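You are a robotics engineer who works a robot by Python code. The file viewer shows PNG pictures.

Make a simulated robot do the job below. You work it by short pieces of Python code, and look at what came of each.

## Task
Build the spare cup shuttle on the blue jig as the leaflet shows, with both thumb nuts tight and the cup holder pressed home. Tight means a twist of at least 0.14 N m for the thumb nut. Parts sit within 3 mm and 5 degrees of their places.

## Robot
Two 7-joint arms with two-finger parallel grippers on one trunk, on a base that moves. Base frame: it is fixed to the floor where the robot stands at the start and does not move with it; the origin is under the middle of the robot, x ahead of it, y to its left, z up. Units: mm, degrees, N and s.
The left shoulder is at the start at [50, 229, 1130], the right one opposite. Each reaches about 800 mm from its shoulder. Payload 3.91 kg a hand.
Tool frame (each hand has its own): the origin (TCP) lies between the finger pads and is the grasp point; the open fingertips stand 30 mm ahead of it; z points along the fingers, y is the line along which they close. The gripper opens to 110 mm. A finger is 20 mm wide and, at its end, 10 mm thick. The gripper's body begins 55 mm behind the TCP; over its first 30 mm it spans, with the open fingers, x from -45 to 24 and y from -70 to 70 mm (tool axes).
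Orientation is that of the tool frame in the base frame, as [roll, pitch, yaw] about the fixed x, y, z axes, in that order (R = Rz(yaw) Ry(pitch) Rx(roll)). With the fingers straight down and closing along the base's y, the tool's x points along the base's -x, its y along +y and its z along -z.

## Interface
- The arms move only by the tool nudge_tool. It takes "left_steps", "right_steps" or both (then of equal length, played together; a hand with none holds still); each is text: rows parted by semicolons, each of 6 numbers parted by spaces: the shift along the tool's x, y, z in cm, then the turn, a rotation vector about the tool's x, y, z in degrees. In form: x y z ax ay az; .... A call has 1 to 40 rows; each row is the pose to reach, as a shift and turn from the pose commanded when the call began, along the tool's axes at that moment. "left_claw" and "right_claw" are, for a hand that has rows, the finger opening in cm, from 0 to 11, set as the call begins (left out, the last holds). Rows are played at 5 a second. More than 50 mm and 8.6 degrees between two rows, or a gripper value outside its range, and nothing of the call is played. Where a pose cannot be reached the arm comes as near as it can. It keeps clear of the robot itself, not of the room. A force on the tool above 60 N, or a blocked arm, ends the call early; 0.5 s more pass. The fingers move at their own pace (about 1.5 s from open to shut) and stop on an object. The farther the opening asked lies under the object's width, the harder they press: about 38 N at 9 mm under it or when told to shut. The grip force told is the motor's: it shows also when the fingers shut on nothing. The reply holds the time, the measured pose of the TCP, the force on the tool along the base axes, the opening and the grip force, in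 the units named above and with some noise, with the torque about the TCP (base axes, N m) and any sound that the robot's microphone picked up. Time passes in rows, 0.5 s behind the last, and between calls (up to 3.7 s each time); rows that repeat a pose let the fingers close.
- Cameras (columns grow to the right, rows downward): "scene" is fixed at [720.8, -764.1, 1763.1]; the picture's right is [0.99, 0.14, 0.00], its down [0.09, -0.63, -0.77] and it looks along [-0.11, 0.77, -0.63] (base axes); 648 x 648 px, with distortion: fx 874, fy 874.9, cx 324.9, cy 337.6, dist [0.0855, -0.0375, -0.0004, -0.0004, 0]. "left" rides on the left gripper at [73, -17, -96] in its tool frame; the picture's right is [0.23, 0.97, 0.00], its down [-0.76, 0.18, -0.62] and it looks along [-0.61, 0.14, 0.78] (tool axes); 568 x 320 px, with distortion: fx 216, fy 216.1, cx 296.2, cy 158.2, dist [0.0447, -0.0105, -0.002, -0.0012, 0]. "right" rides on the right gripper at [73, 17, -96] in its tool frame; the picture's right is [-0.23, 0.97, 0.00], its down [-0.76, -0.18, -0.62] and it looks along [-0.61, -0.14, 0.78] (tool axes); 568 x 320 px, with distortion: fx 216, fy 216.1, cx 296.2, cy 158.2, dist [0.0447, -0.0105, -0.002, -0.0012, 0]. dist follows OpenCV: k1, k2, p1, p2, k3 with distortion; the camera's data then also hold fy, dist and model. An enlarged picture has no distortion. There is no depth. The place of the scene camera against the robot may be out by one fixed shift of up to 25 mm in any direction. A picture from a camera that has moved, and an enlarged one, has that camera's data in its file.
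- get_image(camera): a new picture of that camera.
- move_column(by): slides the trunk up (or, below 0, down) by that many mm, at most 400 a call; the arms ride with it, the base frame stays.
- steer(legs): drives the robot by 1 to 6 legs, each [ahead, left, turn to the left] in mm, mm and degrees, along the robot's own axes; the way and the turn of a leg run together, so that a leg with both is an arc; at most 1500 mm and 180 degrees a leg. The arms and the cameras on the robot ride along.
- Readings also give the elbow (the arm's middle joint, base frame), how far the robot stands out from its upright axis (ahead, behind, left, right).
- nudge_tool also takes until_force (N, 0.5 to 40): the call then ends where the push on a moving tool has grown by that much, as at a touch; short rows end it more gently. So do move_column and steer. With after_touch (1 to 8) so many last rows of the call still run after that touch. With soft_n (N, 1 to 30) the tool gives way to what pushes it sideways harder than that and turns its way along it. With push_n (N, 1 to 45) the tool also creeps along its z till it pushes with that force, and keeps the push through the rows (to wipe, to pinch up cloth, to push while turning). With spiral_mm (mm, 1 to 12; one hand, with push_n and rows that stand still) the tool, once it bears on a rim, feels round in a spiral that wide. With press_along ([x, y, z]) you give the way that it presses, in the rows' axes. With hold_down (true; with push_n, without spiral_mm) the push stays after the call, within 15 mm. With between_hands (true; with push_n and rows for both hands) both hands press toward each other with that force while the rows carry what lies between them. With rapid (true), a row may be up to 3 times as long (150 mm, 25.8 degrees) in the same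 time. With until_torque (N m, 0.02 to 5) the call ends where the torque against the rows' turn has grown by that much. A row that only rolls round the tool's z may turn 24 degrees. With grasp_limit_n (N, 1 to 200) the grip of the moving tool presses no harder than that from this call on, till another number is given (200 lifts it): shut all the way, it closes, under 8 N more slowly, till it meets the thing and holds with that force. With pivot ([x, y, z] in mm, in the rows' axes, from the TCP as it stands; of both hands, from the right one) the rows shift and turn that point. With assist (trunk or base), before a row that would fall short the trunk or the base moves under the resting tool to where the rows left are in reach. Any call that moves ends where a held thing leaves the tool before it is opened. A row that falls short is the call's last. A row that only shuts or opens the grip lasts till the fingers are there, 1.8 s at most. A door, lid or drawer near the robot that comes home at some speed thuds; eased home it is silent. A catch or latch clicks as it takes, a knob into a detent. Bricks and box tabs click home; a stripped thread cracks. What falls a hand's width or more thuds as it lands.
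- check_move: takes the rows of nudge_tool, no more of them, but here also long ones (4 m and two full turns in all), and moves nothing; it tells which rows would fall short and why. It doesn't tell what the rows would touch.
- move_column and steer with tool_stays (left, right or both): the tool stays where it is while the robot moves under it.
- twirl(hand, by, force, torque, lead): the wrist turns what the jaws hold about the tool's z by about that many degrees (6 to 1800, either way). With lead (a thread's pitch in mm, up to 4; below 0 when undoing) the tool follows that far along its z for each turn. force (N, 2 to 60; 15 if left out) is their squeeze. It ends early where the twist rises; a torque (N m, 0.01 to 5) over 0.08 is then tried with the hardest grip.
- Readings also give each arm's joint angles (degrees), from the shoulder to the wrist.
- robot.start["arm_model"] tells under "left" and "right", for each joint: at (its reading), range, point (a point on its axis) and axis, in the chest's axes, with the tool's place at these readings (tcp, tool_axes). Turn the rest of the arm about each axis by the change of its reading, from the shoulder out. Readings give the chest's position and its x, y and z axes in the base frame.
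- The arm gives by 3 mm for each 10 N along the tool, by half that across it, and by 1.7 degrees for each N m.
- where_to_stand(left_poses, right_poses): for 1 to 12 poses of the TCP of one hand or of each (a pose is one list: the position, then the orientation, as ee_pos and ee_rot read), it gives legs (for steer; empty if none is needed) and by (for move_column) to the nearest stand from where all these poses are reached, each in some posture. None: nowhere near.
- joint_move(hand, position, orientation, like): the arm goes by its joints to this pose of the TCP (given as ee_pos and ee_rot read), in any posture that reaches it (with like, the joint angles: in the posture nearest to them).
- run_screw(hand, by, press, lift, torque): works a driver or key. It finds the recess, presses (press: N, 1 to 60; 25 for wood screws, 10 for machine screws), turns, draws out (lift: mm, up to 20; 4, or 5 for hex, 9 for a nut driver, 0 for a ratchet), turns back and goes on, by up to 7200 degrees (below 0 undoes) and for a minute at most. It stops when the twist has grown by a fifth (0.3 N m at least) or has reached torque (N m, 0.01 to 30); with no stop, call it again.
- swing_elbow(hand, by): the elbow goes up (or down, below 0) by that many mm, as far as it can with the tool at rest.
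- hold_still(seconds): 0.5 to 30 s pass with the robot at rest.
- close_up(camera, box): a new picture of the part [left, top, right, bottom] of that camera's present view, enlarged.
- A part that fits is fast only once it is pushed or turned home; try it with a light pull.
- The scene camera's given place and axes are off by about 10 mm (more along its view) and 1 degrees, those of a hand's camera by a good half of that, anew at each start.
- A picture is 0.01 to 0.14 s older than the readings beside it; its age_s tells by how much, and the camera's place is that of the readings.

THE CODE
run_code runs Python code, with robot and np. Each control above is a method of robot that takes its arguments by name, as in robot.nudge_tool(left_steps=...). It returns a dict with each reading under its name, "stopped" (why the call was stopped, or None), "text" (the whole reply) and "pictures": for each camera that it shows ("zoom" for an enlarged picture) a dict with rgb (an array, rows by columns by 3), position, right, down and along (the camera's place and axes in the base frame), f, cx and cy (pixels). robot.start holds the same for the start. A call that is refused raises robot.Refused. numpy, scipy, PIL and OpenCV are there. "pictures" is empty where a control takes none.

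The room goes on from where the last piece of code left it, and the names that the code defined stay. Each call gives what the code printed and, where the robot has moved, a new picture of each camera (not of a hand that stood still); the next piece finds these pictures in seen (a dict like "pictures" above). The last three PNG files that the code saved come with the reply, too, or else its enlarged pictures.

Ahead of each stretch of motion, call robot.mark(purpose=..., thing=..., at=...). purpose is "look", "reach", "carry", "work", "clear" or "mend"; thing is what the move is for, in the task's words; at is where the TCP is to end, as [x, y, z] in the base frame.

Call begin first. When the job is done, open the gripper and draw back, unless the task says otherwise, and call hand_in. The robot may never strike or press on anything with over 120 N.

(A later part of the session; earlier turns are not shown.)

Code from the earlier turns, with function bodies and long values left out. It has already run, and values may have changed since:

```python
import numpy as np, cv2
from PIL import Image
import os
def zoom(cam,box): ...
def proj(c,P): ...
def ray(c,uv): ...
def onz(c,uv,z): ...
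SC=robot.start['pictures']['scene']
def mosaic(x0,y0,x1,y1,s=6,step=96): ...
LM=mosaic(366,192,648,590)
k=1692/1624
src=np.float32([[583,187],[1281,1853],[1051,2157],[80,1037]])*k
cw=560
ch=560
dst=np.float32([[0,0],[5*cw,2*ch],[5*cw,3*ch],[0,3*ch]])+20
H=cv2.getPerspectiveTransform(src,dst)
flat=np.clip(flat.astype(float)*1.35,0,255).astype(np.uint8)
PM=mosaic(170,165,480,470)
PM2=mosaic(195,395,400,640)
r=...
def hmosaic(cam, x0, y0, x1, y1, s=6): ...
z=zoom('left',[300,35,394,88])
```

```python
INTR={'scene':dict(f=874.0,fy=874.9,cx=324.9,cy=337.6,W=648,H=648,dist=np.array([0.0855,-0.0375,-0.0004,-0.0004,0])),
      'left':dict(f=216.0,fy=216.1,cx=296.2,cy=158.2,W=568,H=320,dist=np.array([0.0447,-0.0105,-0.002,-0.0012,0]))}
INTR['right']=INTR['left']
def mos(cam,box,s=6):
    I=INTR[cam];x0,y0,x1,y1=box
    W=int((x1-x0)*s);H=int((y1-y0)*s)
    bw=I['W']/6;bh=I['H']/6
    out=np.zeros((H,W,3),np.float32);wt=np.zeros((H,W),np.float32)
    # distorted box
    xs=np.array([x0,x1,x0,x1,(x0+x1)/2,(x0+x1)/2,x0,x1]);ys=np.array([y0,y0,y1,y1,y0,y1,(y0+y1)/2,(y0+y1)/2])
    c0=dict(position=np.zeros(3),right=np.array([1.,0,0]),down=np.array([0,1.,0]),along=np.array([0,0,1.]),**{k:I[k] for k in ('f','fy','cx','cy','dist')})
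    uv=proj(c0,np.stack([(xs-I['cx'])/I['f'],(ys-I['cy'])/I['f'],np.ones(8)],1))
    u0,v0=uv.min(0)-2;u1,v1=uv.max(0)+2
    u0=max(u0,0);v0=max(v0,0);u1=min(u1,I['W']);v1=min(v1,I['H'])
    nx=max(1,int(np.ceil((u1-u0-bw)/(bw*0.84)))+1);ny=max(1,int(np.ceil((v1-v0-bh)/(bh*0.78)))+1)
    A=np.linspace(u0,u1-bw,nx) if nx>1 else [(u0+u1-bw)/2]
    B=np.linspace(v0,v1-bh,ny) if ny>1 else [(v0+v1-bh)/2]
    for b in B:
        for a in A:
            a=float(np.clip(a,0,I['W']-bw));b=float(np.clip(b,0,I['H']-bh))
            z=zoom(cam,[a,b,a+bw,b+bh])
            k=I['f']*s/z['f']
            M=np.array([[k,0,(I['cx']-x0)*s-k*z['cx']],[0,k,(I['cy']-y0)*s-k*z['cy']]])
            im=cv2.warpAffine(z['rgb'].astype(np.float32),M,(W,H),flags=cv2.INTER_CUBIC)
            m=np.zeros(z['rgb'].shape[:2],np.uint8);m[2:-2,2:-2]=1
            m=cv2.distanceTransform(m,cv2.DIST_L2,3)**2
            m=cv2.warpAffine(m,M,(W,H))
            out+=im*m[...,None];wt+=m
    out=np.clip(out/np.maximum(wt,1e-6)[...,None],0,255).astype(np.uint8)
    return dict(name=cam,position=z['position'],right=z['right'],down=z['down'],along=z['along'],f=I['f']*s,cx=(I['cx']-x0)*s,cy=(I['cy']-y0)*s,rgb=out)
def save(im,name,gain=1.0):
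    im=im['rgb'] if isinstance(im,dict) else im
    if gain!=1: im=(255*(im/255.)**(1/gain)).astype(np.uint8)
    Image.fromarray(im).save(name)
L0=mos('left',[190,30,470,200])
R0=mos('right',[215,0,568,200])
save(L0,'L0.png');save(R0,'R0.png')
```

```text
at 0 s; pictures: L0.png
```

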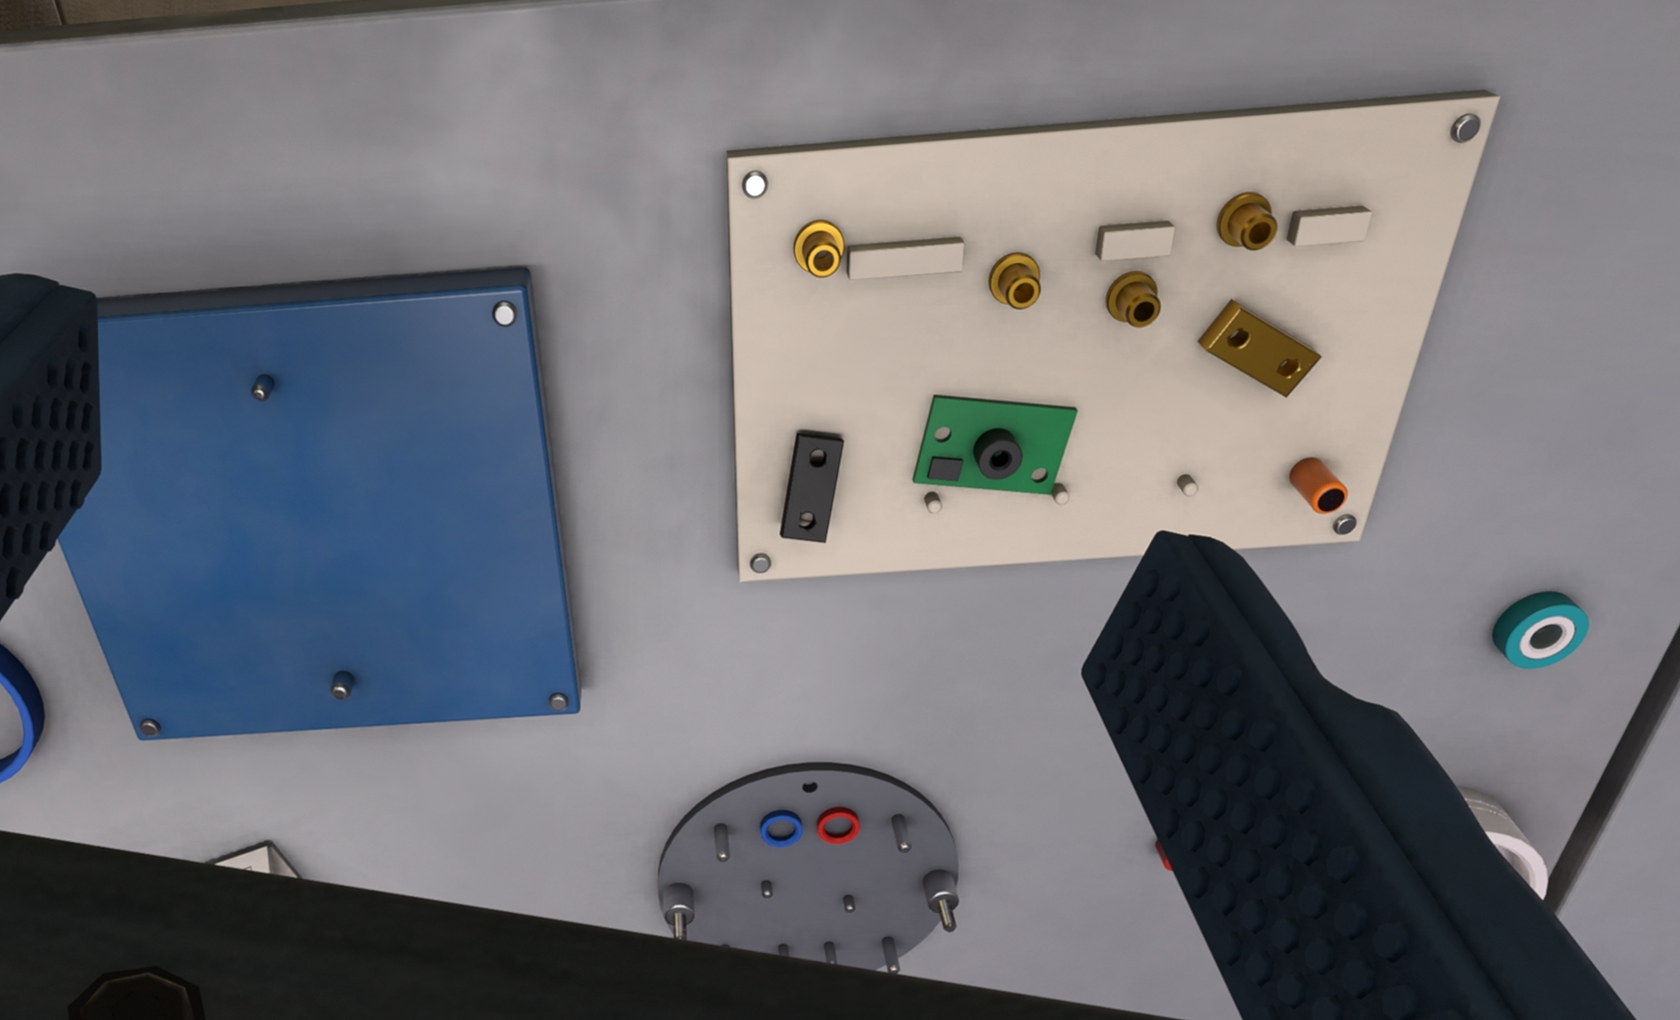

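View /workdir/runs/start0/R0.png

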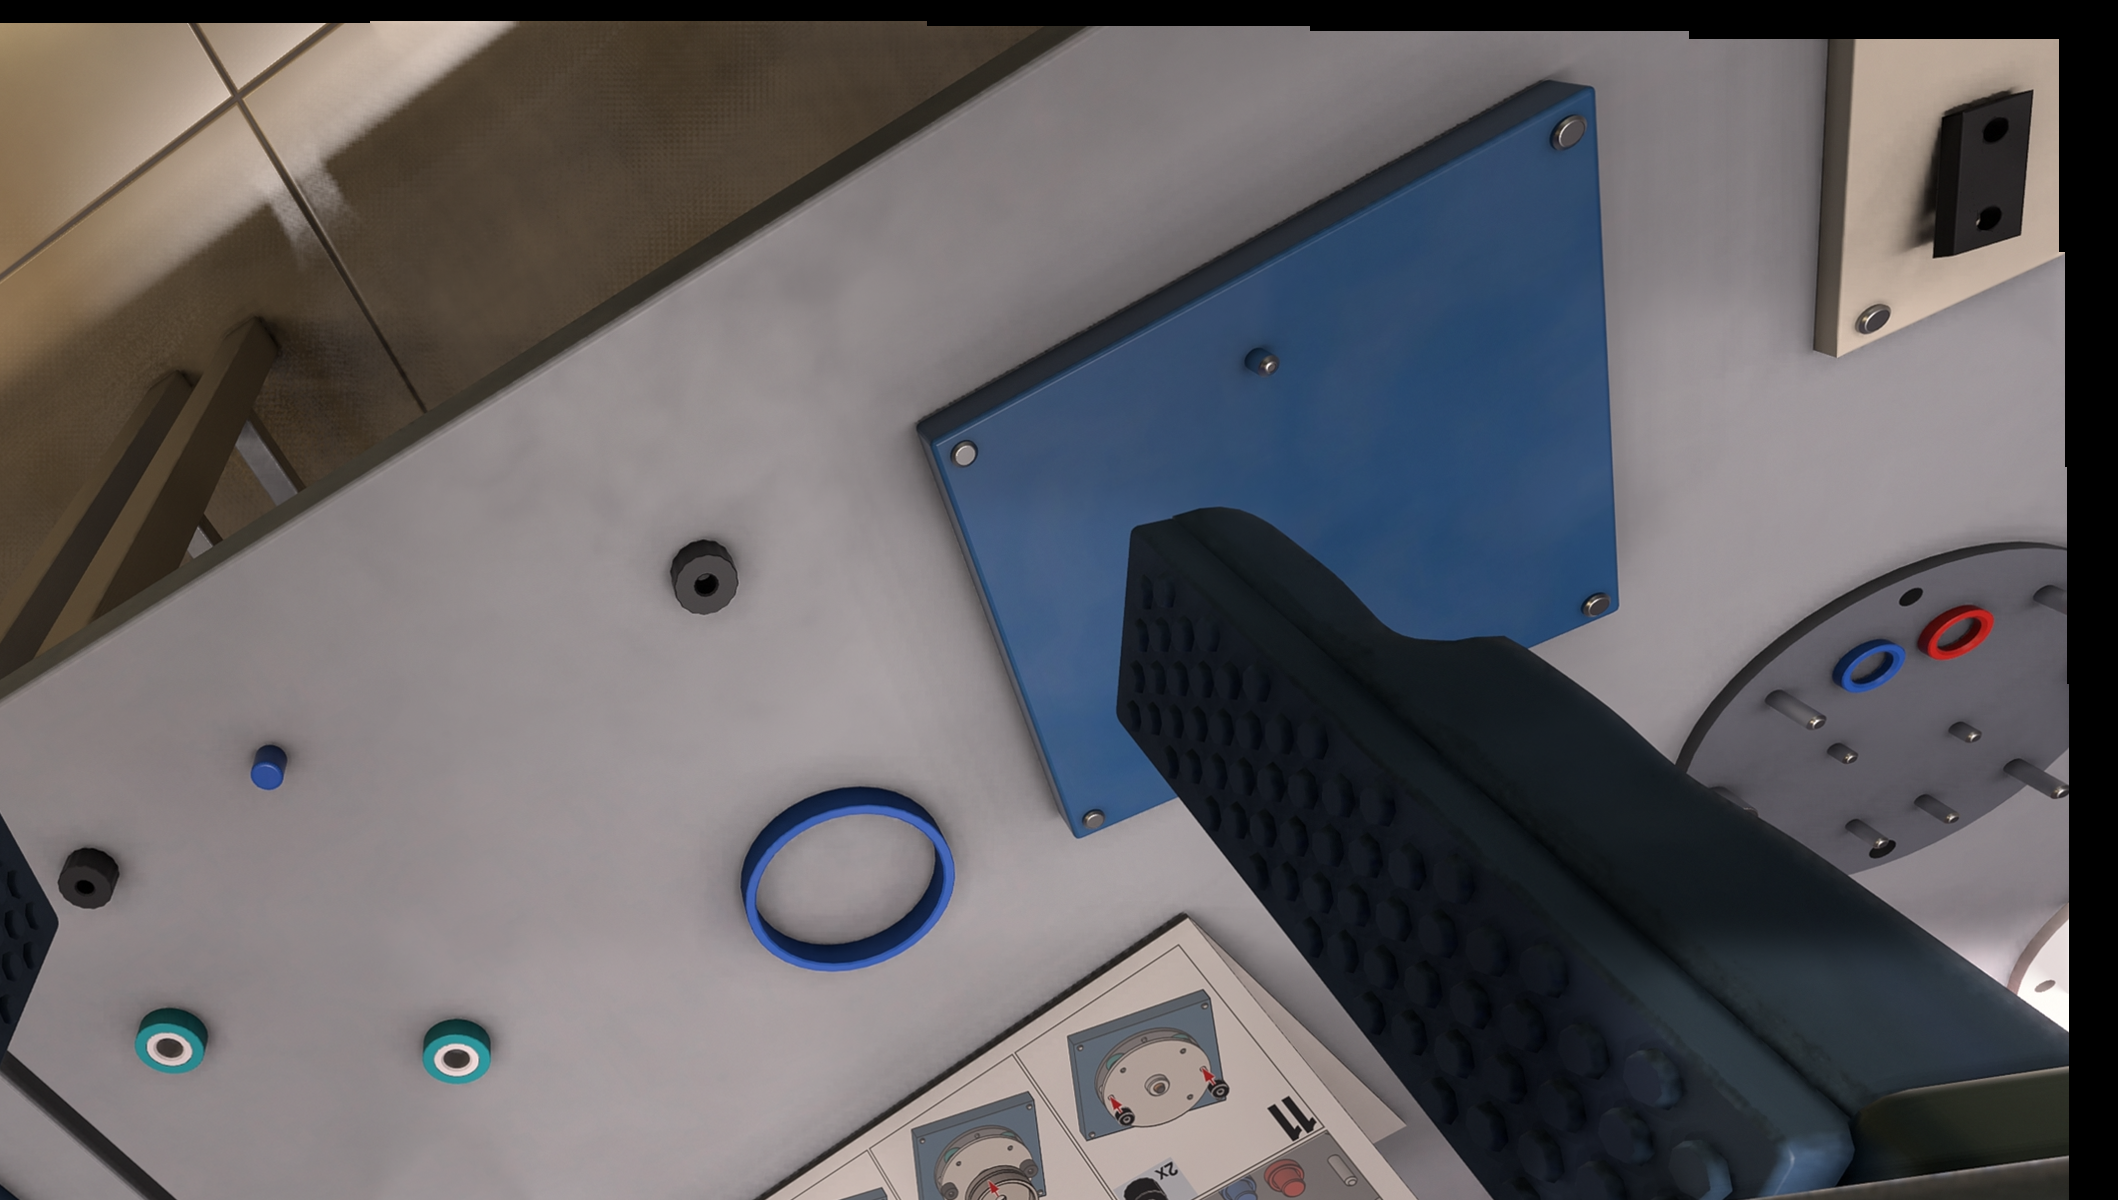

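```python
from scipy.optimize import least_squares
from scipy.spatial.transform import Rotation as Rot
PM['name']='scene';PM2['name']='scene';LM['name']='scene'
V={'PM':PM,'PM2':PM2,'L0':L0,'R0':R0,'LM':LM}
O={
'J1':dict(PM=(271,940),L0=(504,314),R0=(1571,132)),
'J2':dict(PM=(836,889),L0=(559,702),R0=(1598,605)),
'J3':dict(PM=(313,1350),R0=(964,454)),
'J4':dict(PM=(932,1287),L0=(149,728),R0=(1093,820)),
'JPn':dict(PM=(356,1106),L0=(259,393),R0=(1269,366)),
'JPf':dict(PM=(818,1062),L0=(340,691)),
'T1':dict(PM=(149,803),L0=(755,185)),
'T2':dict(PM=(622,762),L0=(760,564),R0=(1875,319)),
'T3':dict(PM=(118,398),L0=(1466,128)),
'T4':dict(PM=(545,365),L0=(1345,524)),
'b_hs':dict(PM=(1005,702),L0=(809,787),R0=(1911,597)),
'b_hl':dict(PM=(1408,669),R0=(1882,849)),
'b_red':dict(PM=(1070,658),L0=(839,826),R0=(1959,632)),
'b_blue':dict(PM=(1084,707),L0=(781,830),R0=(1871,667)),
'b_A':dict(PM=(1101,719),L0=(723,857),R0=(1818,722)),
'b_B':dict(PM=(1055,566),L0=(905,847)),
'b_C':dict(PM=(1314,545),L0=(894,969),R0=(2061,793)),
'b_p1':dict(PM=(1211,703),L0=(767,893),R0=(1851,757)),
'b_p2':dict(PM=(1226,625),L0=(850,908),R0=(1974,735)),
'b_sL':dict(PM=(1174,486),L0=(950,926)),
'b_w1':dict(PM=(1352,658),R0=(1882,843)),
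'b_w2':dict(PM=(1336,615),R0=(1953,818)),
'nut1':dict(PM=(348,1624),R0=(706,585)),
'magB':dict(PM2=(184,825),R0=(267,775)),
'nut2':dict(PM2=(241,1199),R0=(85,887)),
'rol1':dict(PM2=(950,804),R0=(456,1058)),
'rol2':dict(PM2=(696,1273),R0=(169,1047)),
'rol3':dict(PM=(769,379),L0=(1546,636)),
'bu1':dict(PM=(213,718),L0=(823,260)),
'bu2':dict(PM=(252,590),L0=(1022,292)),
'bu3':dict(PM=(273,514),L0=(1143,311)),
'bu4':dict(PM=(195,463),L0=(1259,232)),
'coil':dict(PM=(479,349),L0=(1330,498)),
'sock':dict(PM=(450,582),L0=(1000,459)),
'pcbh1':dict(PM=(436,646),L0=(942,434)),
'pcbh2':dict(PM=(486,573),L0=(1039,475)),
'pad1':dict(PM=(459,718),L0=(818,458),R0=(1995,129)),
'pad2':dict(PM=(531,703),L0=(807,520),R0=(1989,218)),
'br1':dict(PM=(314,465),L0=(1238,337)),
'br2':dict(PM=(346,430),L0=(1289,367)),
}
def camR(c): return np.stack([c['right'],c['down'],c['along']],1)
def orth(R):
    u,s,vt=np.linalg.svd(R);return u@vt
CAL={'scene':np.zeros(6),'left':np.zeros(6),'right':np.zeros(6)}
def corr(c,cal=None,d=None):
    x=(cal or CAL)[c['name']]
    R=orth(camR(c));p=np.array(c['position'])+R@x[:3];R=R@Rot.from_rotvec(np.radians(x[3:6])).as_matrix()
    if d is None: d=c.get('d') if cal is None else None
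    if d is not None:
        p=p+d[:3];R=Rot.from_rotvec(np.radians(d[3:])).as_matrix()@R
    o=dict(c);o.update(position=p,right=R[:,0],down=R[:,1],along=R[:,2]);return o
def tri(cs,uvs):
    A=np.zeros((3,3));b=np.zeros(3)
    for c,uv in zip(cs,uvs):
        d=ray(c,uv)[0];M=np.eye(3)-np.outer(d,d);A+=M;b+=M@c['position']
    return np.linalg.solve(A,b)
names=list(O)
P0=np.array([tri([V[k] for k in O[n]],list(O[n].values())) for n in names])
LEV=[['J1','J2','J3','J4'],['T1','T2','T3','T4'],['rol1','rol2','rol3'],['nut1','nut2'],['bu1','bu2','bu3','bu4']]
def res(x):
    cal={'scene':x[:6],'left':x[6:12],'right':x[12:18]}
    P=x[18:].reshape(-1,3);C={k:corr(v,cal) for k,v in V.items()}
    r=[x[:3]/15,x[3:6]/0.8,x[6:9]/3.5,x[9:12]/0.4,x[12:15]/3.5,x[15:18]/0.4]
    for n,p in zip(names,P):
        for k,uv in O[n].items(): r.append((proj(C[k],p)[0]-uv)/1.0)
    for g in LEV:
        zz=np.array([P[names.index(n),2] for n in g]);r.append((zz-zz.mean())/0.1)
    return np.concatenate(r)
s=least_squares(res,np.r_[np.zeros(18),P0.ravel()])
np.set_printoptions(precision=2,suppress=True,linewidth=160)
print(s.x[:18].reshape(3,6), np.sqrt(np.mean(s.fun[18:]**2)))
PT=dict(zip(names,s.x[18:].reshape(-1,3)))
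for n in names: print(n,PT[n])
CAL={'scene':s.x[:6],'left':s.x[6:12],'right':s.x[12:18]}
```

```text
[[-45.5   57.55 177.97   5.22  -0.99   0.03]
 [  9.64  16.55 -20.09   2.88  -1.06   0.73]
 [-13.11  -4.5   18.75   4.55   3.11   1.06]] 5.318926895544769
J1 [351.49 314.27 944.26]
J2 [479.63 353.48 944.44]
J3 [397.2  168.02 943.74]
J4 [522.54 207.68 943.82]
JPn [388.81 244.16 950.49]
JPf [487.77 275.08 951.04]
T1 [302.96 375.5  945.7 ]
T2 [415.01 406.66 945.89]
T3 [244.91 564.81 946.7 ]
T4 [357.99 594.93 946.89]
b_hs [503.74 453.58 940.29]
b_hl [602.29 483.79 939.11]
b_red [517.65 469.57 944.12]
b_blue [524.27 447.71 943.18]
b_A [531.91 425.06 954.35]
b_B [511.28 491.23 958.44]
b_C [575.12 509.03 958.87]
b_p1 [555.49 450.97 945.05]
b_p2 [555.21 485.9  947.25]
b_sL [538.3  517.14 969.04]
b_w1 [589.12 468.45 950.41]
b_w2 [583.45 487.22 951.7 ]
nut1 [421.16 102.69 921.8 ]
magB [453.94 -45.47 920.81]
nut2 [ 482.41 -122.14  920.65]
rol1 [586.15 -10.78 907.73]
rol2 [ 557.2  -117.61  907.41]
rol3 [397.43 707.24 906.6 ]
bu1 [314.83 398.64 955.71]
bu2 [310.1  457.85 956.04]
bu3 [306.97 494.45 956.25]
bu4 [280.11 517.11 956.35]
coil [345.11 567.11 971.16]
sock [358.93 470.56 954.63]
pcbh1 [358.43 453.36 945.43]
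pcbh2 [363.95 487.22 948.26]
pad1 [373.27 416.9  947.25]
pad2 [391.98 417.83 952.78]
br1 [309.24 524.68 956.08]
br2 [313.76 542.57 957.6 ]
at 0 s; pictures: none, as the robot has not moved
```

```python
for n,p in zip(names,P0):
    print(n,p,{k:(proj(V[k],p)[0]-uv).round(1) for k,uv in O[n].items()})
print(PM['rgb'].shape,L0['rgb'].shape,R0['rgb'].shape)
for k in V: print(k,{a:b for a,b in V[k].items() if a!='rgb'})
```

```text
J1 [388.29 321.1  892.19] {'PM': array([-13.3, -33.4]), 'L0': array([22.6, 21.3]), 'R0': array([-71.7,   6.6])}
J2 [537.77 367.48 890.91] {'PM': array([ -6.1, -36. ]), 'L0': array([16.1, 15.6]), 'R0': array([-62.8,  -8.7])}
J3 [442.41 173.57 877.77] {'PM': array([ 22.7, -20.2]), 'R0': array([-17.2, -15.1])}
J4 [587.94 207.31 891.45] {'PM': array([ -0.3, -34.5]), 'L0': array([17.6, 14.9]), 'R0': array([-42.7, -13.2])}
JPn [430.01 246.54 899.37] {'PM': array([-10.2, -32. ]), 'L0': array([24.4, 20.1]), 'R0': array([-56.3,  -1.6])}
JPf [547.35 274.91 891.89] {'PM': array([-5.4,  4.3]), 'L0': array([1.6, 4.2])}
T1 [335.45 385.95 871.52] {'PM': array([-13.9,   6.5]), 'L0': array([ 3.2, 14.1])}
T2 [464.65 430.97 880.15] {'PM': array([-10.6, -33.2]), 'L0': array([17. , 17.2]), 'R0': array([-76.9,   0.8])}
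T3 [269.21 602.67 864.24] {'PM': array([-11.9,   7.4]), 'L0': array([ 2.1, 14.4])}
T4 [401.54 642.61 863.75] {'PM': array([-4.8,  5.3]), 'L0': array([2.2, 5.5])}
b_hs [569.62 484.66 874.58] {'PM': array([ -6.7, -35.8]), 'L0': array([13.9, 14.2]), 'R0': array([-71.6,  -7.7])}
b_hl [690.54 532.13 869.12] {'PM': array([ 12.6, -47.2]), 'R0': array([-43.8, -17.4])}
b_red [586.13 503.83 877.82] {'PM': array([ -7.9, -33.7]), 'L0': array([13.9, 14.8]), 'R0': array([-71.3,  -8.1])}
b_blue [593.47 478.73 878.66] {'PM': array([ -6.9, -34.2]), 'L0': array([13.6, 14.4]), 'R0': array([-67.1,  -9.3])}
b_A [601.28 452.99 894.23] {'PM': array([ -6. , -36.9]), 'L0': array([13.7, 14. ]), 'R0': array([-67.5, -11. ])}
b_B [580.98 526.03 882.65] {'PM': array([-1.1,  1.4]), 'L0': array([0.4, 1.1])}
b_C [654.18 551.82 893.3 ] {'PM': array([ -6.1, -36.7]), 'L0': array([11.9, 14.5]), 'R0': array([-73.3, -14.3])}
b_p1 [630.29 483.06 881.32] {'PM': array([ -6.1, -36.3]), 'L0': array([13.2, 14.3]), 'R0': array([-66.6, -12. ])}
b_p2 [630.74 523.77 881.01] {'PM': array([ -6.5, -35.9]), 'L0': array([12.9, 13.6]), 'R0': array([-70.6, -10.9])}
b_sL [613.2  557.94 893.35] {'PM': array([-0.6,  0.7]), 'L0': array([0.2, 0.5])}
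b_w1 [674.33 515.86 882.8 ] {'PM': array([ 12.7, -47.4]), 'R0': array([-45.1, -17.8])}
b_w2 [667.73 537.67 882.67] {'PM': array([ 11.9, -47.2]), 'R0': array([-47.3, -17.4])}
nut1 [470.78  85.96 872.43] {'PM': array([ 24.1, -18.6]), 'R0': array([-14.7, -13.8])}
magB [507.03 -89.04 879.6 ] {'PM2': array([ 23.6, -14. ]), 'R0': array([-11.1,  -9.9])}
nut2 [ 539.15 -178.67  882.43] {'PM2': array([ 25.7, -14.4]), 'R0': array([-10.9,  -9. ])}
rol1 [666.78 -56.09 878.53] {'PM2': array([ 32. , -31.2]), 'R0': array([-15.2, -13.8])}
rol2 [ 630.42 -180.08  881.07] {'PM2': array([ 31.5, -23. ]), 'R0': array([-12.6, -10.7])}
rol3 [454.31 816.96 772.34] {'PM': array([ 23.3, -37.9]), 'L0': array([-18. , -28.4])}
bu1 [349.16 411.94 883.87] {'PM': array([-12.3,   6.7]), 'L0': array([ 3. , 12.6])}
bu2 [344.41 479.51 881.56] {'PM': array([-10.8,   6.9]), 'L0': array([ 2.7, 11.5])}
bu3 [341.03 521.64 880.44] {'PM': array([-9.5,  6.7]), 'L0': array([ 2.5, 10.3])}
bu4 [309.95 547.03 879.38] {'PM': array([-10.9,   7.2]), 'L0': array([ 2.6, 12.5])}
coil [386.05 617.41 883.75] {'PM': array([-5.6,  5.9]), 'L0': array([2.5, 6.5])}
sock [401.45 496.63 878.51] {'PM': array([-7.2,  5.9]), 'L0': array([2.3, 7.3])}
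pcbh1 [400.82 475.91 869.57] {'PM': array([-8. ,  6.1]), 'L0': array([2.4, 7.9])}
pcbh2 [407.8  517.15 868.58] {'PM': array([-6.5,  5.5]), 'L0': array([2.1, 6.6])}
pad1 [415.54 437.26 886.43] {'PM': array([-12.5, -33.3]), 'L0': array([17.8, 18.7]), 'R0': array([-87.2,   7.7])}
pad2 [436.84 439.27 892.78] {'PM': array([-11.5, -34.5]), 'L0': array([17.3, 18.4]), 'R0': array([-87. ,   3.9])}
br1 [343.87 561.51 872.31] {'PM': array([-9.3,  7.2]), 'L0': array([ 2.7, 10.2])}
br2 [349.21 584.54 871.2 ] {'PM': array([-7.5,  6.3]), 'L0': array([2.5, 8.4])}
(1830, 1860, 3) (1020, 1680, 3) (1200, 2118, 3)
PM {'position': array([ 720.8, -764.1, 1763.1]), 'right': array([0.99, 0.14, 0.  ]), 'down': array([ 0.09, -0.63, -0.77]), 'along': array([-0.11,  0.77, -0.63]), 'f': 5244.0, 'cx': 929.3999999999999, 'cy': 1035.6000000000001, 'name': 'scene'}
PM2 {'position': array([ 720.8, -764.1, 1763.1]), 'right': array([0.99, 0.14, 0.  ]), 'down': array([ 0.09, -0.63, -0.77]), 'along': array([-0.11,  0.77, -0.63]), 'f': 5244.0, 'cx': 779.3999999999999, 'cy': -344.39999999999986, 'name': 'scene'}
L0 {'name': 'left', 'position': array([ 230.5,  321.6, 1312.3]), 'right': array([-0.23,  0.97, -0.  ]), 'down': array([0.76, 0.18, 0.62]), 'along': array([ 0.61,  0.14, -0.78]), 'f': 1296.0, 'cx': 637.1999999999999, 'cy': 769.1999999999999}
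R0 {'name': 'right', 'position': array([ 276.3,   56.5, 1316.5]), 'right': array([0.23, 0.97, 0.  ]), 'down': array([ 0.76, -0.18,  0.62]), 'along': array([ 0.61, -0.14, -0.78]), 'f': 1296.0, 'cx': 487.19999999999993, 'cy': 949.1999999999999}
LM {'position': array([ 720.8, -764.1, 1763.1]), 'right': array([0.99, 0.14, 0.  ]), 'down': array([ 0.09, -0.63, -0.77]), 'along': array([-0.11,  0.77, -0.63]), 'f': 5244.0, 'cx': -246.60000000000014, 'cy': 873.6000000000001, 'name': 'scene'}
at 0 s; pictures: none, as the robot has not moved
```

```python
del O['rol3'];O['rol4']=dict(PM=(687,205),L0=(1546,636))
names=list(O)
P0=np.array([tri([V[k] for k in O[n]],list(O[n].values())) for n in names])
LEV=[['J1','J2','J3','J4'],['T1','T2','T3','T4'],['rol1','rol2','rol4'],['nut1','nut2'],['bu1','bu2','bu3','bu4']]
s=least_squares(res,np.r_[np.zeros(18),P0.ravel()])
print(s.x[:18].reshape(3,6), np.sqrt(np.mean(s.fun[18:]**2)))
PT=dict(zip(names,s.x[18:].reshape(-1,3)))
CAL={'scene':s.x[:6],'left':s.x[6:12],'right':s.x[12:18]}
for n in names: print(n,PT[n],{k:(proj(corr(V[k]),PT[n])[0]-uv).round(1).tolist() for k,uv in O[n].items()})
```

```text
[[ -7.33 -24.48   9.17   0.    -0.12  -0.62]
 [  2.68   5.49  -3.74  -0.59   0.3    0.2 ]
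 [ -4.28  -4.22   5.67  -0.02   0.02   0.09]] 0.37882191404342597
J1 [384.21 319.76 909.96] {'PM': [-0.0, -0.3], 'L0': [0.6, 0.0], 'R0': [-0.6, -0.1]}
J2 [529.52 365.27 909.94] {'PM': [0.3, -1.1], 'L0': [-0.6, -0.0], 'R0': [-0.4, -0.5]}
J3 [432.99 164.32 909.96] {'PM': [-0.0, 0.2], 'R0': [0.2, 0.0]}
J4 [578.33 209.84 909.96] {'PM': [0.2, 0.2], 'L0': [-0.3, 0.2], 'R0': [0.3, -0.4]}
JPn [424.69 247.04 917.5 ] {'PM': [-0.6, 0.5], 'L0': [0.1, 0.6], 'R0': [0.3, 0.2]}
JPf [537.91 282.75 917.26] {'PM': [-0.3, 0.2], 'L0': [0.2, 0.5]}
T1 [331.84 387.6  899.33] {'PM': [0.0, 0.1], 'L0': [0.1, -0.0]}
T2 [458.39 426.87 899.32] {'PM': [-0.1, 0.1], 'L0': [-0.1, -0.3], 'R0': [0.3, 0.4]}
T3 [268.31 589.82 899.33] {'PM': [0.2, 0.0], 'L0': [0.0, -0.2]}
T4 [394.9  629.23 899.32] {'PM': [-0.1, -0.1], 'L0': [-0.1, 0.1]}
b_hs [560.52 479.53 894.48] {'PM': [0.4, -1.0], 'L0': [-0.1, -0.9], 'R0': [-0.5, -0.1]}
b_hl [674.1  514.22 894.11] {'PM': [0.1, -0.5], 'R0': [-0.4, -0.4]}
b_red [576.69 498.2  897.87] {'PM': [-0.6, 1.5], 'L0': [0.2, 0.2], 'R0': [1.0, 1.0]}
b_blue [583.85 473.75 898.59] {'PM': [-0.3, 1.3], 'L0': [-0.3, -0.0], 'R0': [1.2, 0.7]}
b_A [591.43 448.94 913.45] {'PM': [0.1, -0.2], 'L0': [-0.0, -0.5], 'R0': [-0.1, 0.2]}
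b_B [569.02 522.92 913.19] {'PM': [0.1, -0.1], 'L0': [-0.1, -0.2]}
b_C [642.92 545.07 913.39] {'PM': [0.2, 0.3], 'L0': [-0.6, 0.8], 'R0': [0.3, -0.8]}
b_p1 [619.81 478.42 901.14] {'PM': [-0.3, -0.0], 'L0': [0.5, 0.4], 'R0': [-0.4, 0.1]}
b_p2 [620.13 517.9  901.09] {'PM': [-0.2, 0.2], 'L0': [0.3, -0.5], 'R0': [0.1, 0.7]}
b_sL [600.12 553.69 924.07] {'PM': [-0.2, 0.3], 'L0': [0.2, 0.4]}
b_w1 [658.32 498.3  907.38] {'PM': [0.1, -0.5], 'R0': [-0.4, -0.4]}
b_w2 [651.92 519.16 907.36] {'PM': [0.1, -0.4], 'R0': [-0.3, -0.3]}
nut1 [460.17  83.58 901.45] {'PM': [0.3, -0.4], 'R0': [-0.6, -0.3]}
magB [495.68 -80.57 902.1 ] {'PM2': [-0.1, 0.1], 'R0': [0.2, 0.2]}
nut2 [ 527.28 -166.16  901.46] {'PM2': [0.2, -0.0], 'R0': [-0.3, -0.4]}
rol1 [651.42 -48.81 898.82] {'PM2': [-0.1, -0.0], 'R0': [0.1, 0.3]}
rol2 [ 616.62 -167.58  898.83] {'PM2': [-0.1, 0.2], 'R0': [0.4, 0.1]}
bu1 [344.88 412.13 912.44] {'PM': [-0.2, 0.2], 'L0': [0.1, 0.2]}
bu2 [340.19 475.64 912.44] {'PM': [-0.3, -0.1], 'L0': [-0.0, 0.4]}
bu3 [336.9  515.15 912.45] {'PM': [0.3, 0.1], 'L0': [0.0, -0.3]}
bu4 [307.08 538.32 912.44] {'PM': [-0.2, 0.1], 'L0': [0.0, 0.2]}
coil [379.87 604.94 918.41] {'PM': [-0.4, 0.4], 'L0': [0.2, 0.6]}
sock [395.11 492.49 909.69] {'PM': [0.1, -0.1], 'L0': [-0.1, -0.2]}
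pcbh1 [394.71 473.14 900.3 ] {'PM': [0.1, -0.1], 'L0': [-0.1, -0.1]}
pcbh2 [401.28 512.02 900.44] {'PM': [0.4, -0.3], 'L0': [-0.2, -0.5]}
pad1 [410.6  432.9  905.07] {'PM': [0.4, -0.1], 'L0': [-0.3, -0.7], 'R0': [0.2, 0.1]}
pad2 [431.27 434.94 911.4 ] {'PM': [0.6, -0.9], 'L0': [-0.1, -0.2], 'R0': [-0.6, -0.6]}
br1 [339.65 552.5  905.79] {'PM': [-0.5, 0.4], 'L0': [0.2, 0.6]}
br2 [344.74 573.93 905.44] {'PM': [0.4, -0.3], 'L0': [-0.2, -0.5]}
rol4 [421.   733.31 898.83] {'PM': [-0.1, 0.3], 'L0': [0.2, 0.2]}
at 0 s; pictures: none, as the robot has not moved
```

```python
cPM=corr(PM);cLM=corr(LM);cS=corr(dict(SC,name='scene'));cL0=corr(L0);cR0=corr(R0)
JC=(PT['JPn']+PT['JPf'])/2;th=np.radians(17.4);U=np.array([np.cos(th),np.sin(th),0]);Vv=np.array([-np.sin(th),np.cos(th),0])
def uv_(p): p=np.array(p)-JC;return np.array([p@U,p@Vv,p[2]+JC[2]])
print('jig corner top/bot',tri([cPM,cR0],[(243,935),(1594,90)]),tri([cPM,cR0],[(290,1436),(917,428)]),tri([cPM,cR0],[(653,807),(1814,350)]))
k=1692/1624
for n,c,uv,z in [('top boss',cPM,(1697,387),902),('cup hole',cPM,(1081,186),903),('cup rim',cPM,(1082,144),918),('magR',cPM,(1075,371),902),('rol3',cPM,(769,379),898.8),('ring',cPM,(957,1572),902),
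  ('leaf BL',cPM,(1232,1255),889),('leaf BR',cLM,(1066*k,2222*k),889),('edge',cR0,(0,700),889),('edge',cR0,(1090,30),889),('edge',cL0,(0,43),889),('edge',cL0,(650,0),889),('back',cPM,(1840,63),889),('left',cPM,(0,193),889),('stand',cR0,(1405,1127),890)]:
    p=onz(c,uv,z)[0];print(n,p,uv_(p))
for n in PT: print(n,uv_(PT[n]),end='; ')
# leaflet top corner: left edge is perpendicular to bottom edge
BL=onz(cPM,(1232,1255),889)[0];BR=onz(cLM,(1066*k,2222*k),889)[0];e=(BR-BL)/np.linalg.norm(BR-BL)
d=ray(cPM,(1829,227))[0];t=((BL-cPM['position'])@e)/(d@e);TL=cPM['position']+t*d;print('\nleaf TL',TL,uv_(TL),'TR',TL+BR-BL,uv_(TL+BR-BL))
z=zoom('scene',[0,330,324,648]);z=zoom('right',[0,0,400,225]);z=zoom('left',[380,0,568,260])
```

```text
jig corner top/bot [375.69 324.02 907.79] [428.68 155.03 890.01] [468.19 421.4  889.02]
top boss [752.   668.19 902.  ] [378.92 303.89 902.  ]
cup hole [547.84 758.73 903.  ] [211.17 451.34 903.  ]
cup rim [547.65 759.83 918.  ] [211.32 452.45 918.  ]
magR [559.71 647.28 902.  ] [189.18 341.44 902.  ]
rol3 [465.37 632.86 898.8 ] [ 94.84 355.89 898.8 ]
ring [597.2 121.  902. ] [  67.57 -171.97  902.  ]
leaf BL [648.78 256.6  889.  ] [157.34 -58.   889.  ]
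leaf BR [894.83 -78.05 889.  ] [ 292.06 -450.91  889.  ]
edge [ 451.11 -168.04  889.  ] [-158.27 -404.09  889.  ]
edge [335.69 203.13 889.  ] [-157.41  -15.4   889.  ]
edge [346.72 162.51 889.  ] [-159.04  -57.45  889.  ]
edge [292.84 345.34 889.  ] [-155.78  133.13  889.  ]
back [794.93 907.46 889.  ] [491.43 519.38 889.  ]
left [191.28 722.02 889.  ] [-140.04  522.94  889.  ]
stand [803.52 368.95 890.  ] [338.59   2.94 890.  ]
J1 [-76.24  81.4  909.96]; J2 [ 76.03  81.36 909.94]; J3 [-76.17 -81.52 909.96]; J4 [ 76.12 -81.55 909.96]; JPn [-59.36  -0.11 917.5 ]; JPf [ 59.36   0.11 917.26]; T1 [-105.93  161.79  899.33]; T2 [ 26.57 161.41 899.32]; T3 [-106.08  373.75  899.33]; T4 [ 26.5  373.5  899.32]; b_hs [139.78 181.13 894.48]; b_hl [258.54 180.26 894.11]; b_red [160.79 194.11 897.87]; b_blue [160.32 168.64 898.59]; b_A [160.13 142.69 913.45]; b_B [160.86 219.99 913.19]; b_C [238.01 219.02 913.39]; b_p1 [196.03 162.34 901.14]; b_p2 [208.14 199.91 901.09]; b_sL [199.75 240.04 924.07]; b_w1 [238.72 169.79 907.38]; b_w2 [238.85 191.61 907.36]; nut1 [ -74.38 -166.7   901.45]; magB [ -89.58 -333.95  902.1 ]; nut2 [ -85.02 -425.08  901.46]; rol1 [  68.52 -350.22  898.82]; rol2 [  -0.2  -453.15  898.83]; bu1 [-86.14 181.3  912.44]; bu2 [-71.63 243.3  912.44]; bu3 [-62.96 281.99 912.45]; bu4 [-84.49 313.02 912.44]; coil [  4.9  354.82 918.41]; sock [-14.18 242.95 909.69]; pcbh1 [-20.35 224.61 900.3 ]; pcbh2 [ -2.46 259.75 900.44]; pad1 [-17.23 181.46 905.07]; pad2 [  3.11 177.23 911.4 ]; br1 [-49.16 316.8  905.79]; br2 [-37.9  335.73 905.44]; rol4 [ 82.53 465.02 898.83]; 
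leaf TL [ 768.54  344.65 1148.86] [ 297.94   -9.79 1148.86] TR [1014.59   10.   1148.86] [ 432.66 -402.7  1148.86]
at 0 s; pictures: 094_zoom.png, 095_zoom.png, 096_zoom.png
```

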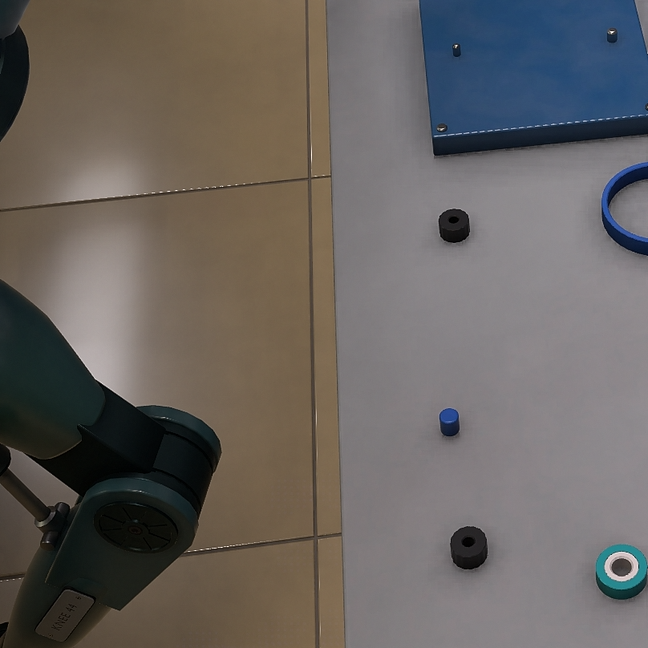

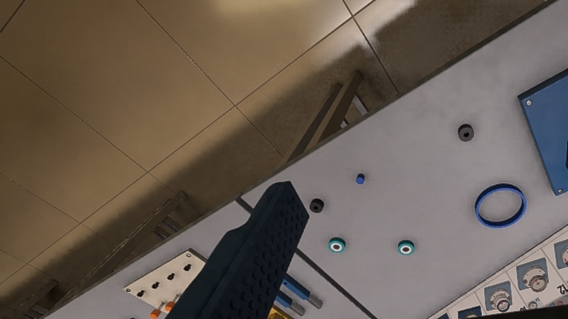

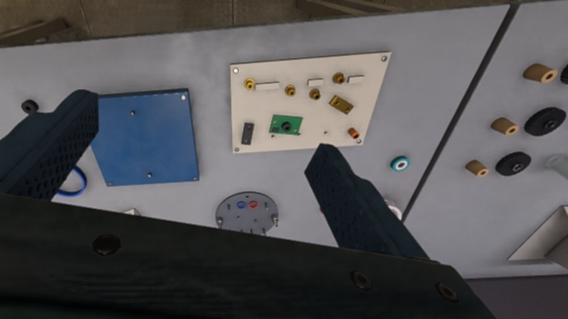

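```python
AM=robot.start['arm_model']
def fk(h,q):
    m=AM[h];R=np.eye(3);t=np.zeros(3);pts=[];axs=[]
    for i in range(7):
        a=np.array(m['axis'][i]);a=a/np.linalg.norm(a);p=np.array(m['point'][i])
        pts.append(R@p+t);axs.append(R@a)
        Ri=Rot.from_rotvec(a*np.radians(q[i]-m['at'][i])).as_matrix()
        t=t+R@(p-Ri@p);R=R@Ri
    return R@np.array(m['tcp'])+t,R@orth(np.array(m['tool_axes']).T),np.array(pts),np.array(axs)
def Rdown(hx):
    a=np.radians(hx);x=np.array([np.cos(a),np.sin(a),0]);z=np.array([0,0,-1.]);return np.stack([x,np.cross(z,x),z],1)
def W(u,v,z): return np.array([JC[0],JC[1],0])+u*U+v*Vv+np.array([0,0,z])
def ik(h,p,R,q0):
    rg=np.array(AM[h]['range']);mid=rg.mean(1);half=(rg[:,1]-rg[:,0])/2
    def f(q):
        P,RR,_,_=fk(h,q)
        return np.r_[P-p,200*Rot.from_matrix(RR@R.T).as_rotvec(),0.6*((q-mid)/half)**4]
    s=least_squares(f,np.clip(q0,rg[:,0]+1,rg[:,1]-1),bounds=(rg[:,0],rg[:,1]),max_nfev=60)
    return s.x,np.linalg.norm(s.fun[:6]),np.min(np.minimum(s.x-rg[:,0],rg[:,1]-s.x))
def test(ur,vr,hd,dz,T):
    c=W(ur,vr,1130+dz);Rc=Rot.from_euler('z',17.4+hd,degrees=True).as_matrix()
    for h,n,u,v,z,hx in T:
        q0=np.array([40,60,-20,80,-45,80,-90.]) if h=='left' else np.array([40,60,-20,80,-45,80,-90.])
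        best=None
        for q0 in (q0,np.array(AM[h]['at'])):
            r=ik(h,Rc.T@(W(u,v,z)-c),Rc.T@Rdown(hx+17.4),q0)
            if best is None or r[1]-r[2]*0.02<best[1]-best[2]*0.02: best=r
        print(h[0],n,best[0].round(0),'err %.1f margin %.0f'%best[1:], 'elbow z %.0f'%(fk(h,best[0])[2][3,2]+c[2]))
T1=[('left','base',199,195,926,-122.5),('left','baseJ',0,14,944,-122.5),('left','magR',189,341,926,-90),('left','bu1',-86,181,935,-90),('left','bu1up',-86,181,1000,-90),('left','bu4',-85,313,935,-90),('left','rol4',82,465,922,-90),('left','axD',39,-39,950,-90),('left','axA',-39,-39,950,-90),('left','axB',-39,39,1000,-90),
    ('right','magB',-90,-334,926,90),('right','rol1',68,-350,922,90),('right','rol2',0,-453,922,90),('right','axD',39,-39,950,90),('right','axA',-39,-39,1000,90)]
for dz in (0,100):
    print('dz',dz);test(-440,0,-8,dz,T1)
```

```text
dz 0
l base [  93.   32. -100.   56.  -83.   85.  -92.] err 0.0 margin 30 elbow z 1141
l baseJ [ 101.   27. -103.  102.  -82.   81.  -41.] err 0.0 margin 34 elbow z 1181
l magR [ 90.  47. -92.  54. -89.  88. -75.] err 0.0 margin 27 elbow z 1128
l bu1 [-43. 129.  35. 134. -79.  61. -16.] err 0.0 margin 10 elbow z 1269
l bu1up [-31. 129.  36. 133. -65.  67. -22.] err 0.0 margin 11 elbow z 1299
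l bu4 [ -5. 111.  -7. 131. -81.  68. -43.] err 0.0 margin 13 elbow z 1234
l rol4 [ 84.  74. -85.  76. -91.  88. -80.] err 0.0 margin 27 elbow z 1121
l axD [ 100.   16. -102.   86.  -79.   81.  -14.] err 0.0 margin 34 elbow z 1181
l axA [ 103.   18. -103.  103.  -80.   79.    0.] err 0.0 margin 36 elbow z 1193
l axB [ 111.   33. -103.  113.  -74.   82.   -5.] err 0.0 margin 31 elbow z 1225
r magB [ 95.  66. -98. 118. -90.  86. -46.] err 0.0 margin 26 elbow z 1139
r rol1 [  94.   42. -100.   76.  -85.   84.  -65.] err 0.0 margin 31 elbow z 1144
r rol2 [ 93.  61. -98.  85. -88.  85. -74.] err 0.0 margin 30 elbow z 1137
r axD [  99.    6. -101.   77.  -79.   82.  -29.] err 0.0 margin 29 elbow z 1176
r axA [ 110.   12. -102.   97.  -71.   80.  -17.] err 0.0 margin 35 elbow z 1233
dz 100
l base [ 78.  30. -90.  50. -94.  79. -94.] err 0.0 margin 36 elbow z 1174
l baseJ [  78.   27.  -93.  100. -102.   83.  -41.] err 0.0 margin 32 elbow z 1172
l magR [ 76.  44. -87.  49. -93.  79. -77.] err 0.0 margin 36 elbow z 1175
l bu1 [  60.   63.  -80.  130. -111.   86.  -15.] err 0.0 margin 14 elbow z 1153
l bu1up [-49. 131.  33. 133. -85.  56. -12.] err 0.0 margin 11 elbow z 1358
l bu4 [  46.   87.  -68.  127. -105.   74.  -40.] err 0.0 margin 17 elbow z 1211
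l rol4 [ 61.  71. -73.  72. -96.  78. -82.] err 0.0 margin 37 elbow z 1177
l axD [ 84.  16. -99.  83. -94.  79. -14.] err 0.0 margin 36 elbow z 1197
l axA [  85.   18. -100.  101.  -97.   79.    1.] err 0.0 margin 36 elbow z 1198
l axB [  92.   33. -100.  113.  -92.   81.   -2.] err 0.0 margin 31 elbow z 1237
r magB [  71.   64.  -89.  114. -105.   79.  -47.] err 0.0 margin 30 elbow z 1179
r rol1 [ 79.  40. -94.  72. -94.  77. -66.] err 0.0 margin 38 elbow z 1183
r rol2 [ 76.  59. -90.  81. -96.  76. -75.] err 0.0 margin 39 elbow z 1185
r axD [  85.    6. -100.   75.  -92.   79.  -28.] err 0.0 margin 29 elbow z 1200
r axA [  95.   12. -102.   98.  -87.   78.  -13.] err 0.0 margin 35 elbow z 1250
at 0 s; pictures: none, as the robot has not moved
```

```python
LOG=[]
def Rof(rpy): return Rot.from_euler('xyz',rpy,degrees=True).as_matrix()
def show(r,hs=('left','right')):
    LOG.append(r)
    if r.get('stopped'): print('STOPPED:',r['stopped'])
    extra=[l for l in r['text'].split('\n') if not l.startswith(('left_','right_','trunk travel','robot x','stands out','chest','time'))]
    if extra: print(' | '.join(extra))
    for h in hs:
        p=np.array(r[h+'_ee_pos']);R=Rof(r[h+'_ee_rot'])
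        print('t=%.1f'%r['time'],h,'uvz',uv_(p).round(1),'hx %.1f'%(np.degrees(np.arctan2(R[1,0],R[0,0]))-17.4),'tilt(u,v) %.1f %.1f'%(np.degrees(R[:,2]@U),np.degrees(R[:,2]@Vv)),'F',r[h+'_ft_force'],'T',r[h+'_wrist_torque'],'w',r[h+'_width'],'g',r[h+'_gripper_force'],'q',np.round(r[h+'_joint angles']).astype(int).tolist())
tgt=W(-450,20,0);a=np.radians(9.4)
# arc: chord is turned by half the turn
ch=Rot.from_euler('z',-a/2).apply(tgt)*(a/2)/np.sin(a/2)
print(tgt,ch)
robot.mark(purpose='reach',thing='base plate',at=W(199.5,195,926).round(0).tolist())
r=robot.steer(legs=[[round(ch[0]),round(ch[1]),9.4]])
show(r);print(r['text'])
```

```text
[ 45.91 149.41   0.  ] [ 58.06 145.31   0.  ]
t=2.0 left uvz [-101.8  313.6 1218. ] hx -188.0 tilt(u,v) 0.0 0.0 F [0.1, -0.6, 0.1] T [0.02, -0.01, -0.02] w 109.9 g 0.0 q [3, 124, 30, 108, -46, 106, -148]
t=2.0 right uvz [ -98.     9.6 1220.1] hx -188.1 tilt(u,v) 0.1 0.1 F [-0.1, -0.2, 0.7] T [0.0, -0.05, 0.02] w 110.0 g 0.0 q [116, 3, -68, 81, -65, 115, -92]
time: 2.0
left_ee_pos: [290.4, 533.7, 1218.0]
left_ee_rot: [180.0, 0.0, -170.6]
left_ft_force: [0.1, -0.6, 0.1]
left_wrist_torque: [0.02, -0.01, -0.02]
left_width: 109.9
left_gripper_force: 0.0
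left_joint angles: [3.4, 124.1, 29.8, 107.7, -45.6, 105.7, -147.5]
left_elbow: [24.0, 634.3, 1312.1]
right_ee_pos: [384.9, 244.7, 1220.1]
right_ee_rot: [179.9, 0.1, -170.7]
right_ft_force: [-0.1, -0.2, 0.7]
right_wrist_torque: [0.0, -0.05, 0.02]
right_width: 110.0
right_gripper_force: 0.0
right_joint angles: [116.4, 3.2, -68.0, 80.8, -65.1, 115.2, -91.5]
right_elbow: [400.3, -23.8, 1275.2]
trunk travel left (down, up): [-350.0, 153.0]
robot x, y, heading: [42.8, 144.4, 9.3]
stands out: [401.0, 295.0, 554.0, 295.0]
chest position: [44.3, 149.6, 1131.1]
chest axes: [[0.9869, 0.1612, 0.0001], [-0.1612, 0.9869, 0.0005], [0.0, -0.0005, 1.0]]
at 2 s; pictures: scene, right, left
```

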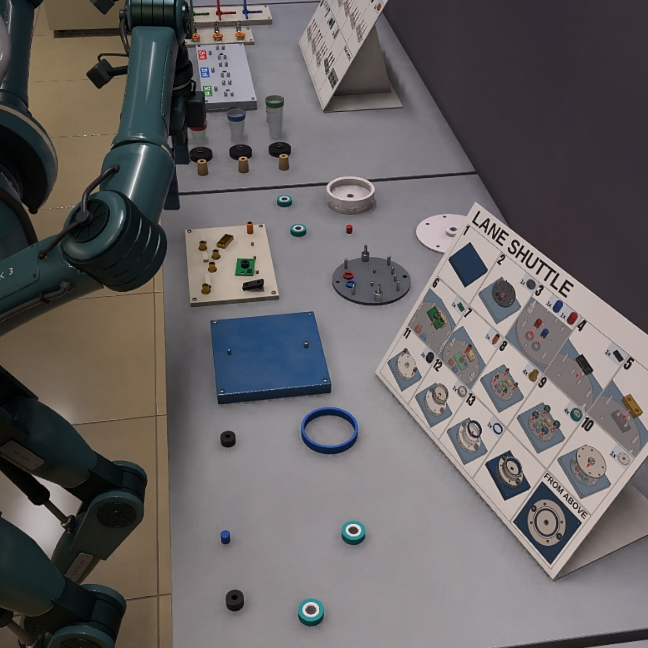

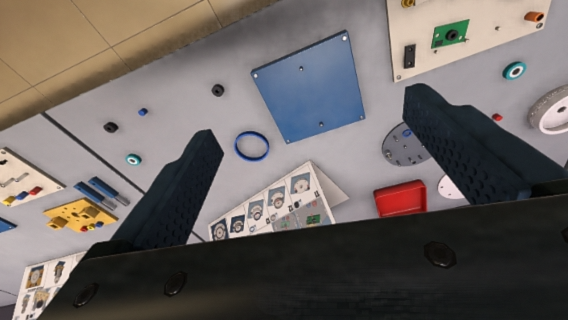

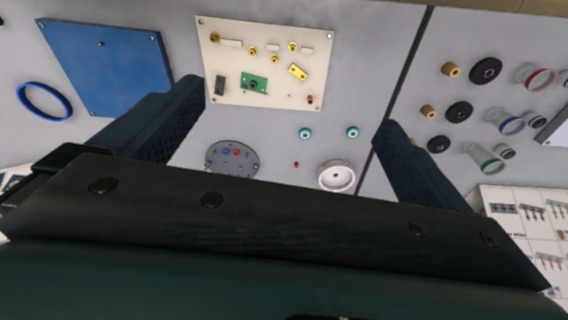

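```python
L1=mos('left',[30,0,400,200]);R1=mos('right',[90,0,568,225])
V['L1']=L1;V['R1']=R1
def intool(c,r):
    h=c['name'];R=Rof(r[h+'_ee_rot']);return R.T@(np.array(c['position'])-r[h+'_ee_pos']),np.degrees(Rot.from_matrix(R.T@orth(camR(c))).as_rotvec())
for c,rr in ((L0,robot.start),(L1,r),(R0,robot.start),(R1,r)): print(c['name'],*intool(c,rr))
def rect(c,P,half=8,ppm=8,cc=None):
    # patch on the horizontal plane through P: image right = -v, image up = +u
    cc=cc or corr(c)
    if np.isscalar(half): half=(half,half)
    n0=int(2*half[0]*ppm);n1=int(2*half[1]*ppm)
    gx=(np.arange(n0)-n0/2)/ppm;gy=(np.arange(n1)-n1/2)/ppm
    X,Y=np.meshgrid(gx,gy);Q=np.array(P)-X.reshape(-1,1)*Vv-Y.reshape(-1,1)*U
    uv=proj(cc,Q).astype(np.float32)
    return cv2.remap(c['rgb'],uv[:,0].reshape(n1,n0),uv[:,1].reshape(n1,n0),cv2.INTER_CUBIC)
def match(cref,uvref,c,P,half=5,srch=5,ppm=6):
    Pr=onz(corr(cref),uvref,P[2])[0]
    T=rect(cref,Pr,half,ppm);S=rect(c,P,half+srch,ppm)
    m=cv2.matchTemplate(S.astype(np.float32),T.astype(np.float32),cv2.TM_CCOEFF_NORMED)
    _,mx,_,(x,y)=cv2.minMaxLoc(m)
    if not(0<x<m.shape[1]-1 and 0<y<m.shape[0]-1): return None,0
    sub=lambda a,b,c_:0.5*(a-c_)/(a-2*b+c_)
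    xx=x+sub(*m[y,x-1:x+2])-srch*ppm;yy=y+sub(*m[y-1:y+2,x])-srch*ppm
    Q=np.array(P)-xx/ppm*Vv-yy/ppm*U
    return proj(corr(c),Q)[0],mx
def sheet(c,items,sz=60,up=2,cols=8):
    T=[]
    for n,uv in items:
        M=np.array([[up,0,sz*up/2-uv[0]*up],[0,up,sz*up/2-uv[1]*up]]);t=cv2.warpAffine(c['rgb'],M,(sz*up,sz*up),flags=cv2.INTER_CUBIC)
        t=(255*(t/255.)**0.75).astype(np.uint8)
        cv2.drawMarker(t,(sz*up//2,sz*up//2),(255,0,255),cv2.MARKER_CROSS,7,1);cv2.putText(t,n,(2,11),0,0.4,(255,255,0),1);T.append(t)
    while len(T)%cols: T.append(np.zeros_like(T[0]))
    return np.vstack([np.hstack(T[i:i+cols]) for i in range(0,len(T),cols)])
new={}
for k,ref in (('L1',['L0']),('R1',['R0','L0'])):
    new[k]=[]
    for n in O:
        best=(None,0)
        uv=proj(corr(V[k]),PT[n])[0]
        if not(20<uv[0]<V[k]['rgb'].shape[1]-20 and 40<uv[1]<V[k]['rgb'].shape[0]-20): continue
        for rf in ref:
            if rf in O[n]:
                m=match(V[rf],O[n][rf],V[k],PT[n],half=7 if n.startswith(('rol','nut','b_r','b_bl','sock','mag')) else 4.5)
                if m[1]>best[1]: best=m
        if best[1]>0.6: new[k].append((n,best[0]))
save(np.vstack([sheet(V[k],new[k],sz=44,cols=12) for k in new]),'s.png')
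save(R1['rgb'][650:1350,1600:2600],'t.png')
```

```text
left [ 74.36 -17.1  -94.47] [-32.59 -25.92  73.72]
left [ 72.94 -16.91 -95.  ] [-32.48 -25.93  73.91]
right [ 74.6  18.2 -96.3] [-27.49 -34.57  98.71]
right [ 72.68  18.18 -96.3 ] [-27.29 -34.48  98.76]
at 2 s; pictures: s.png, t.png
```

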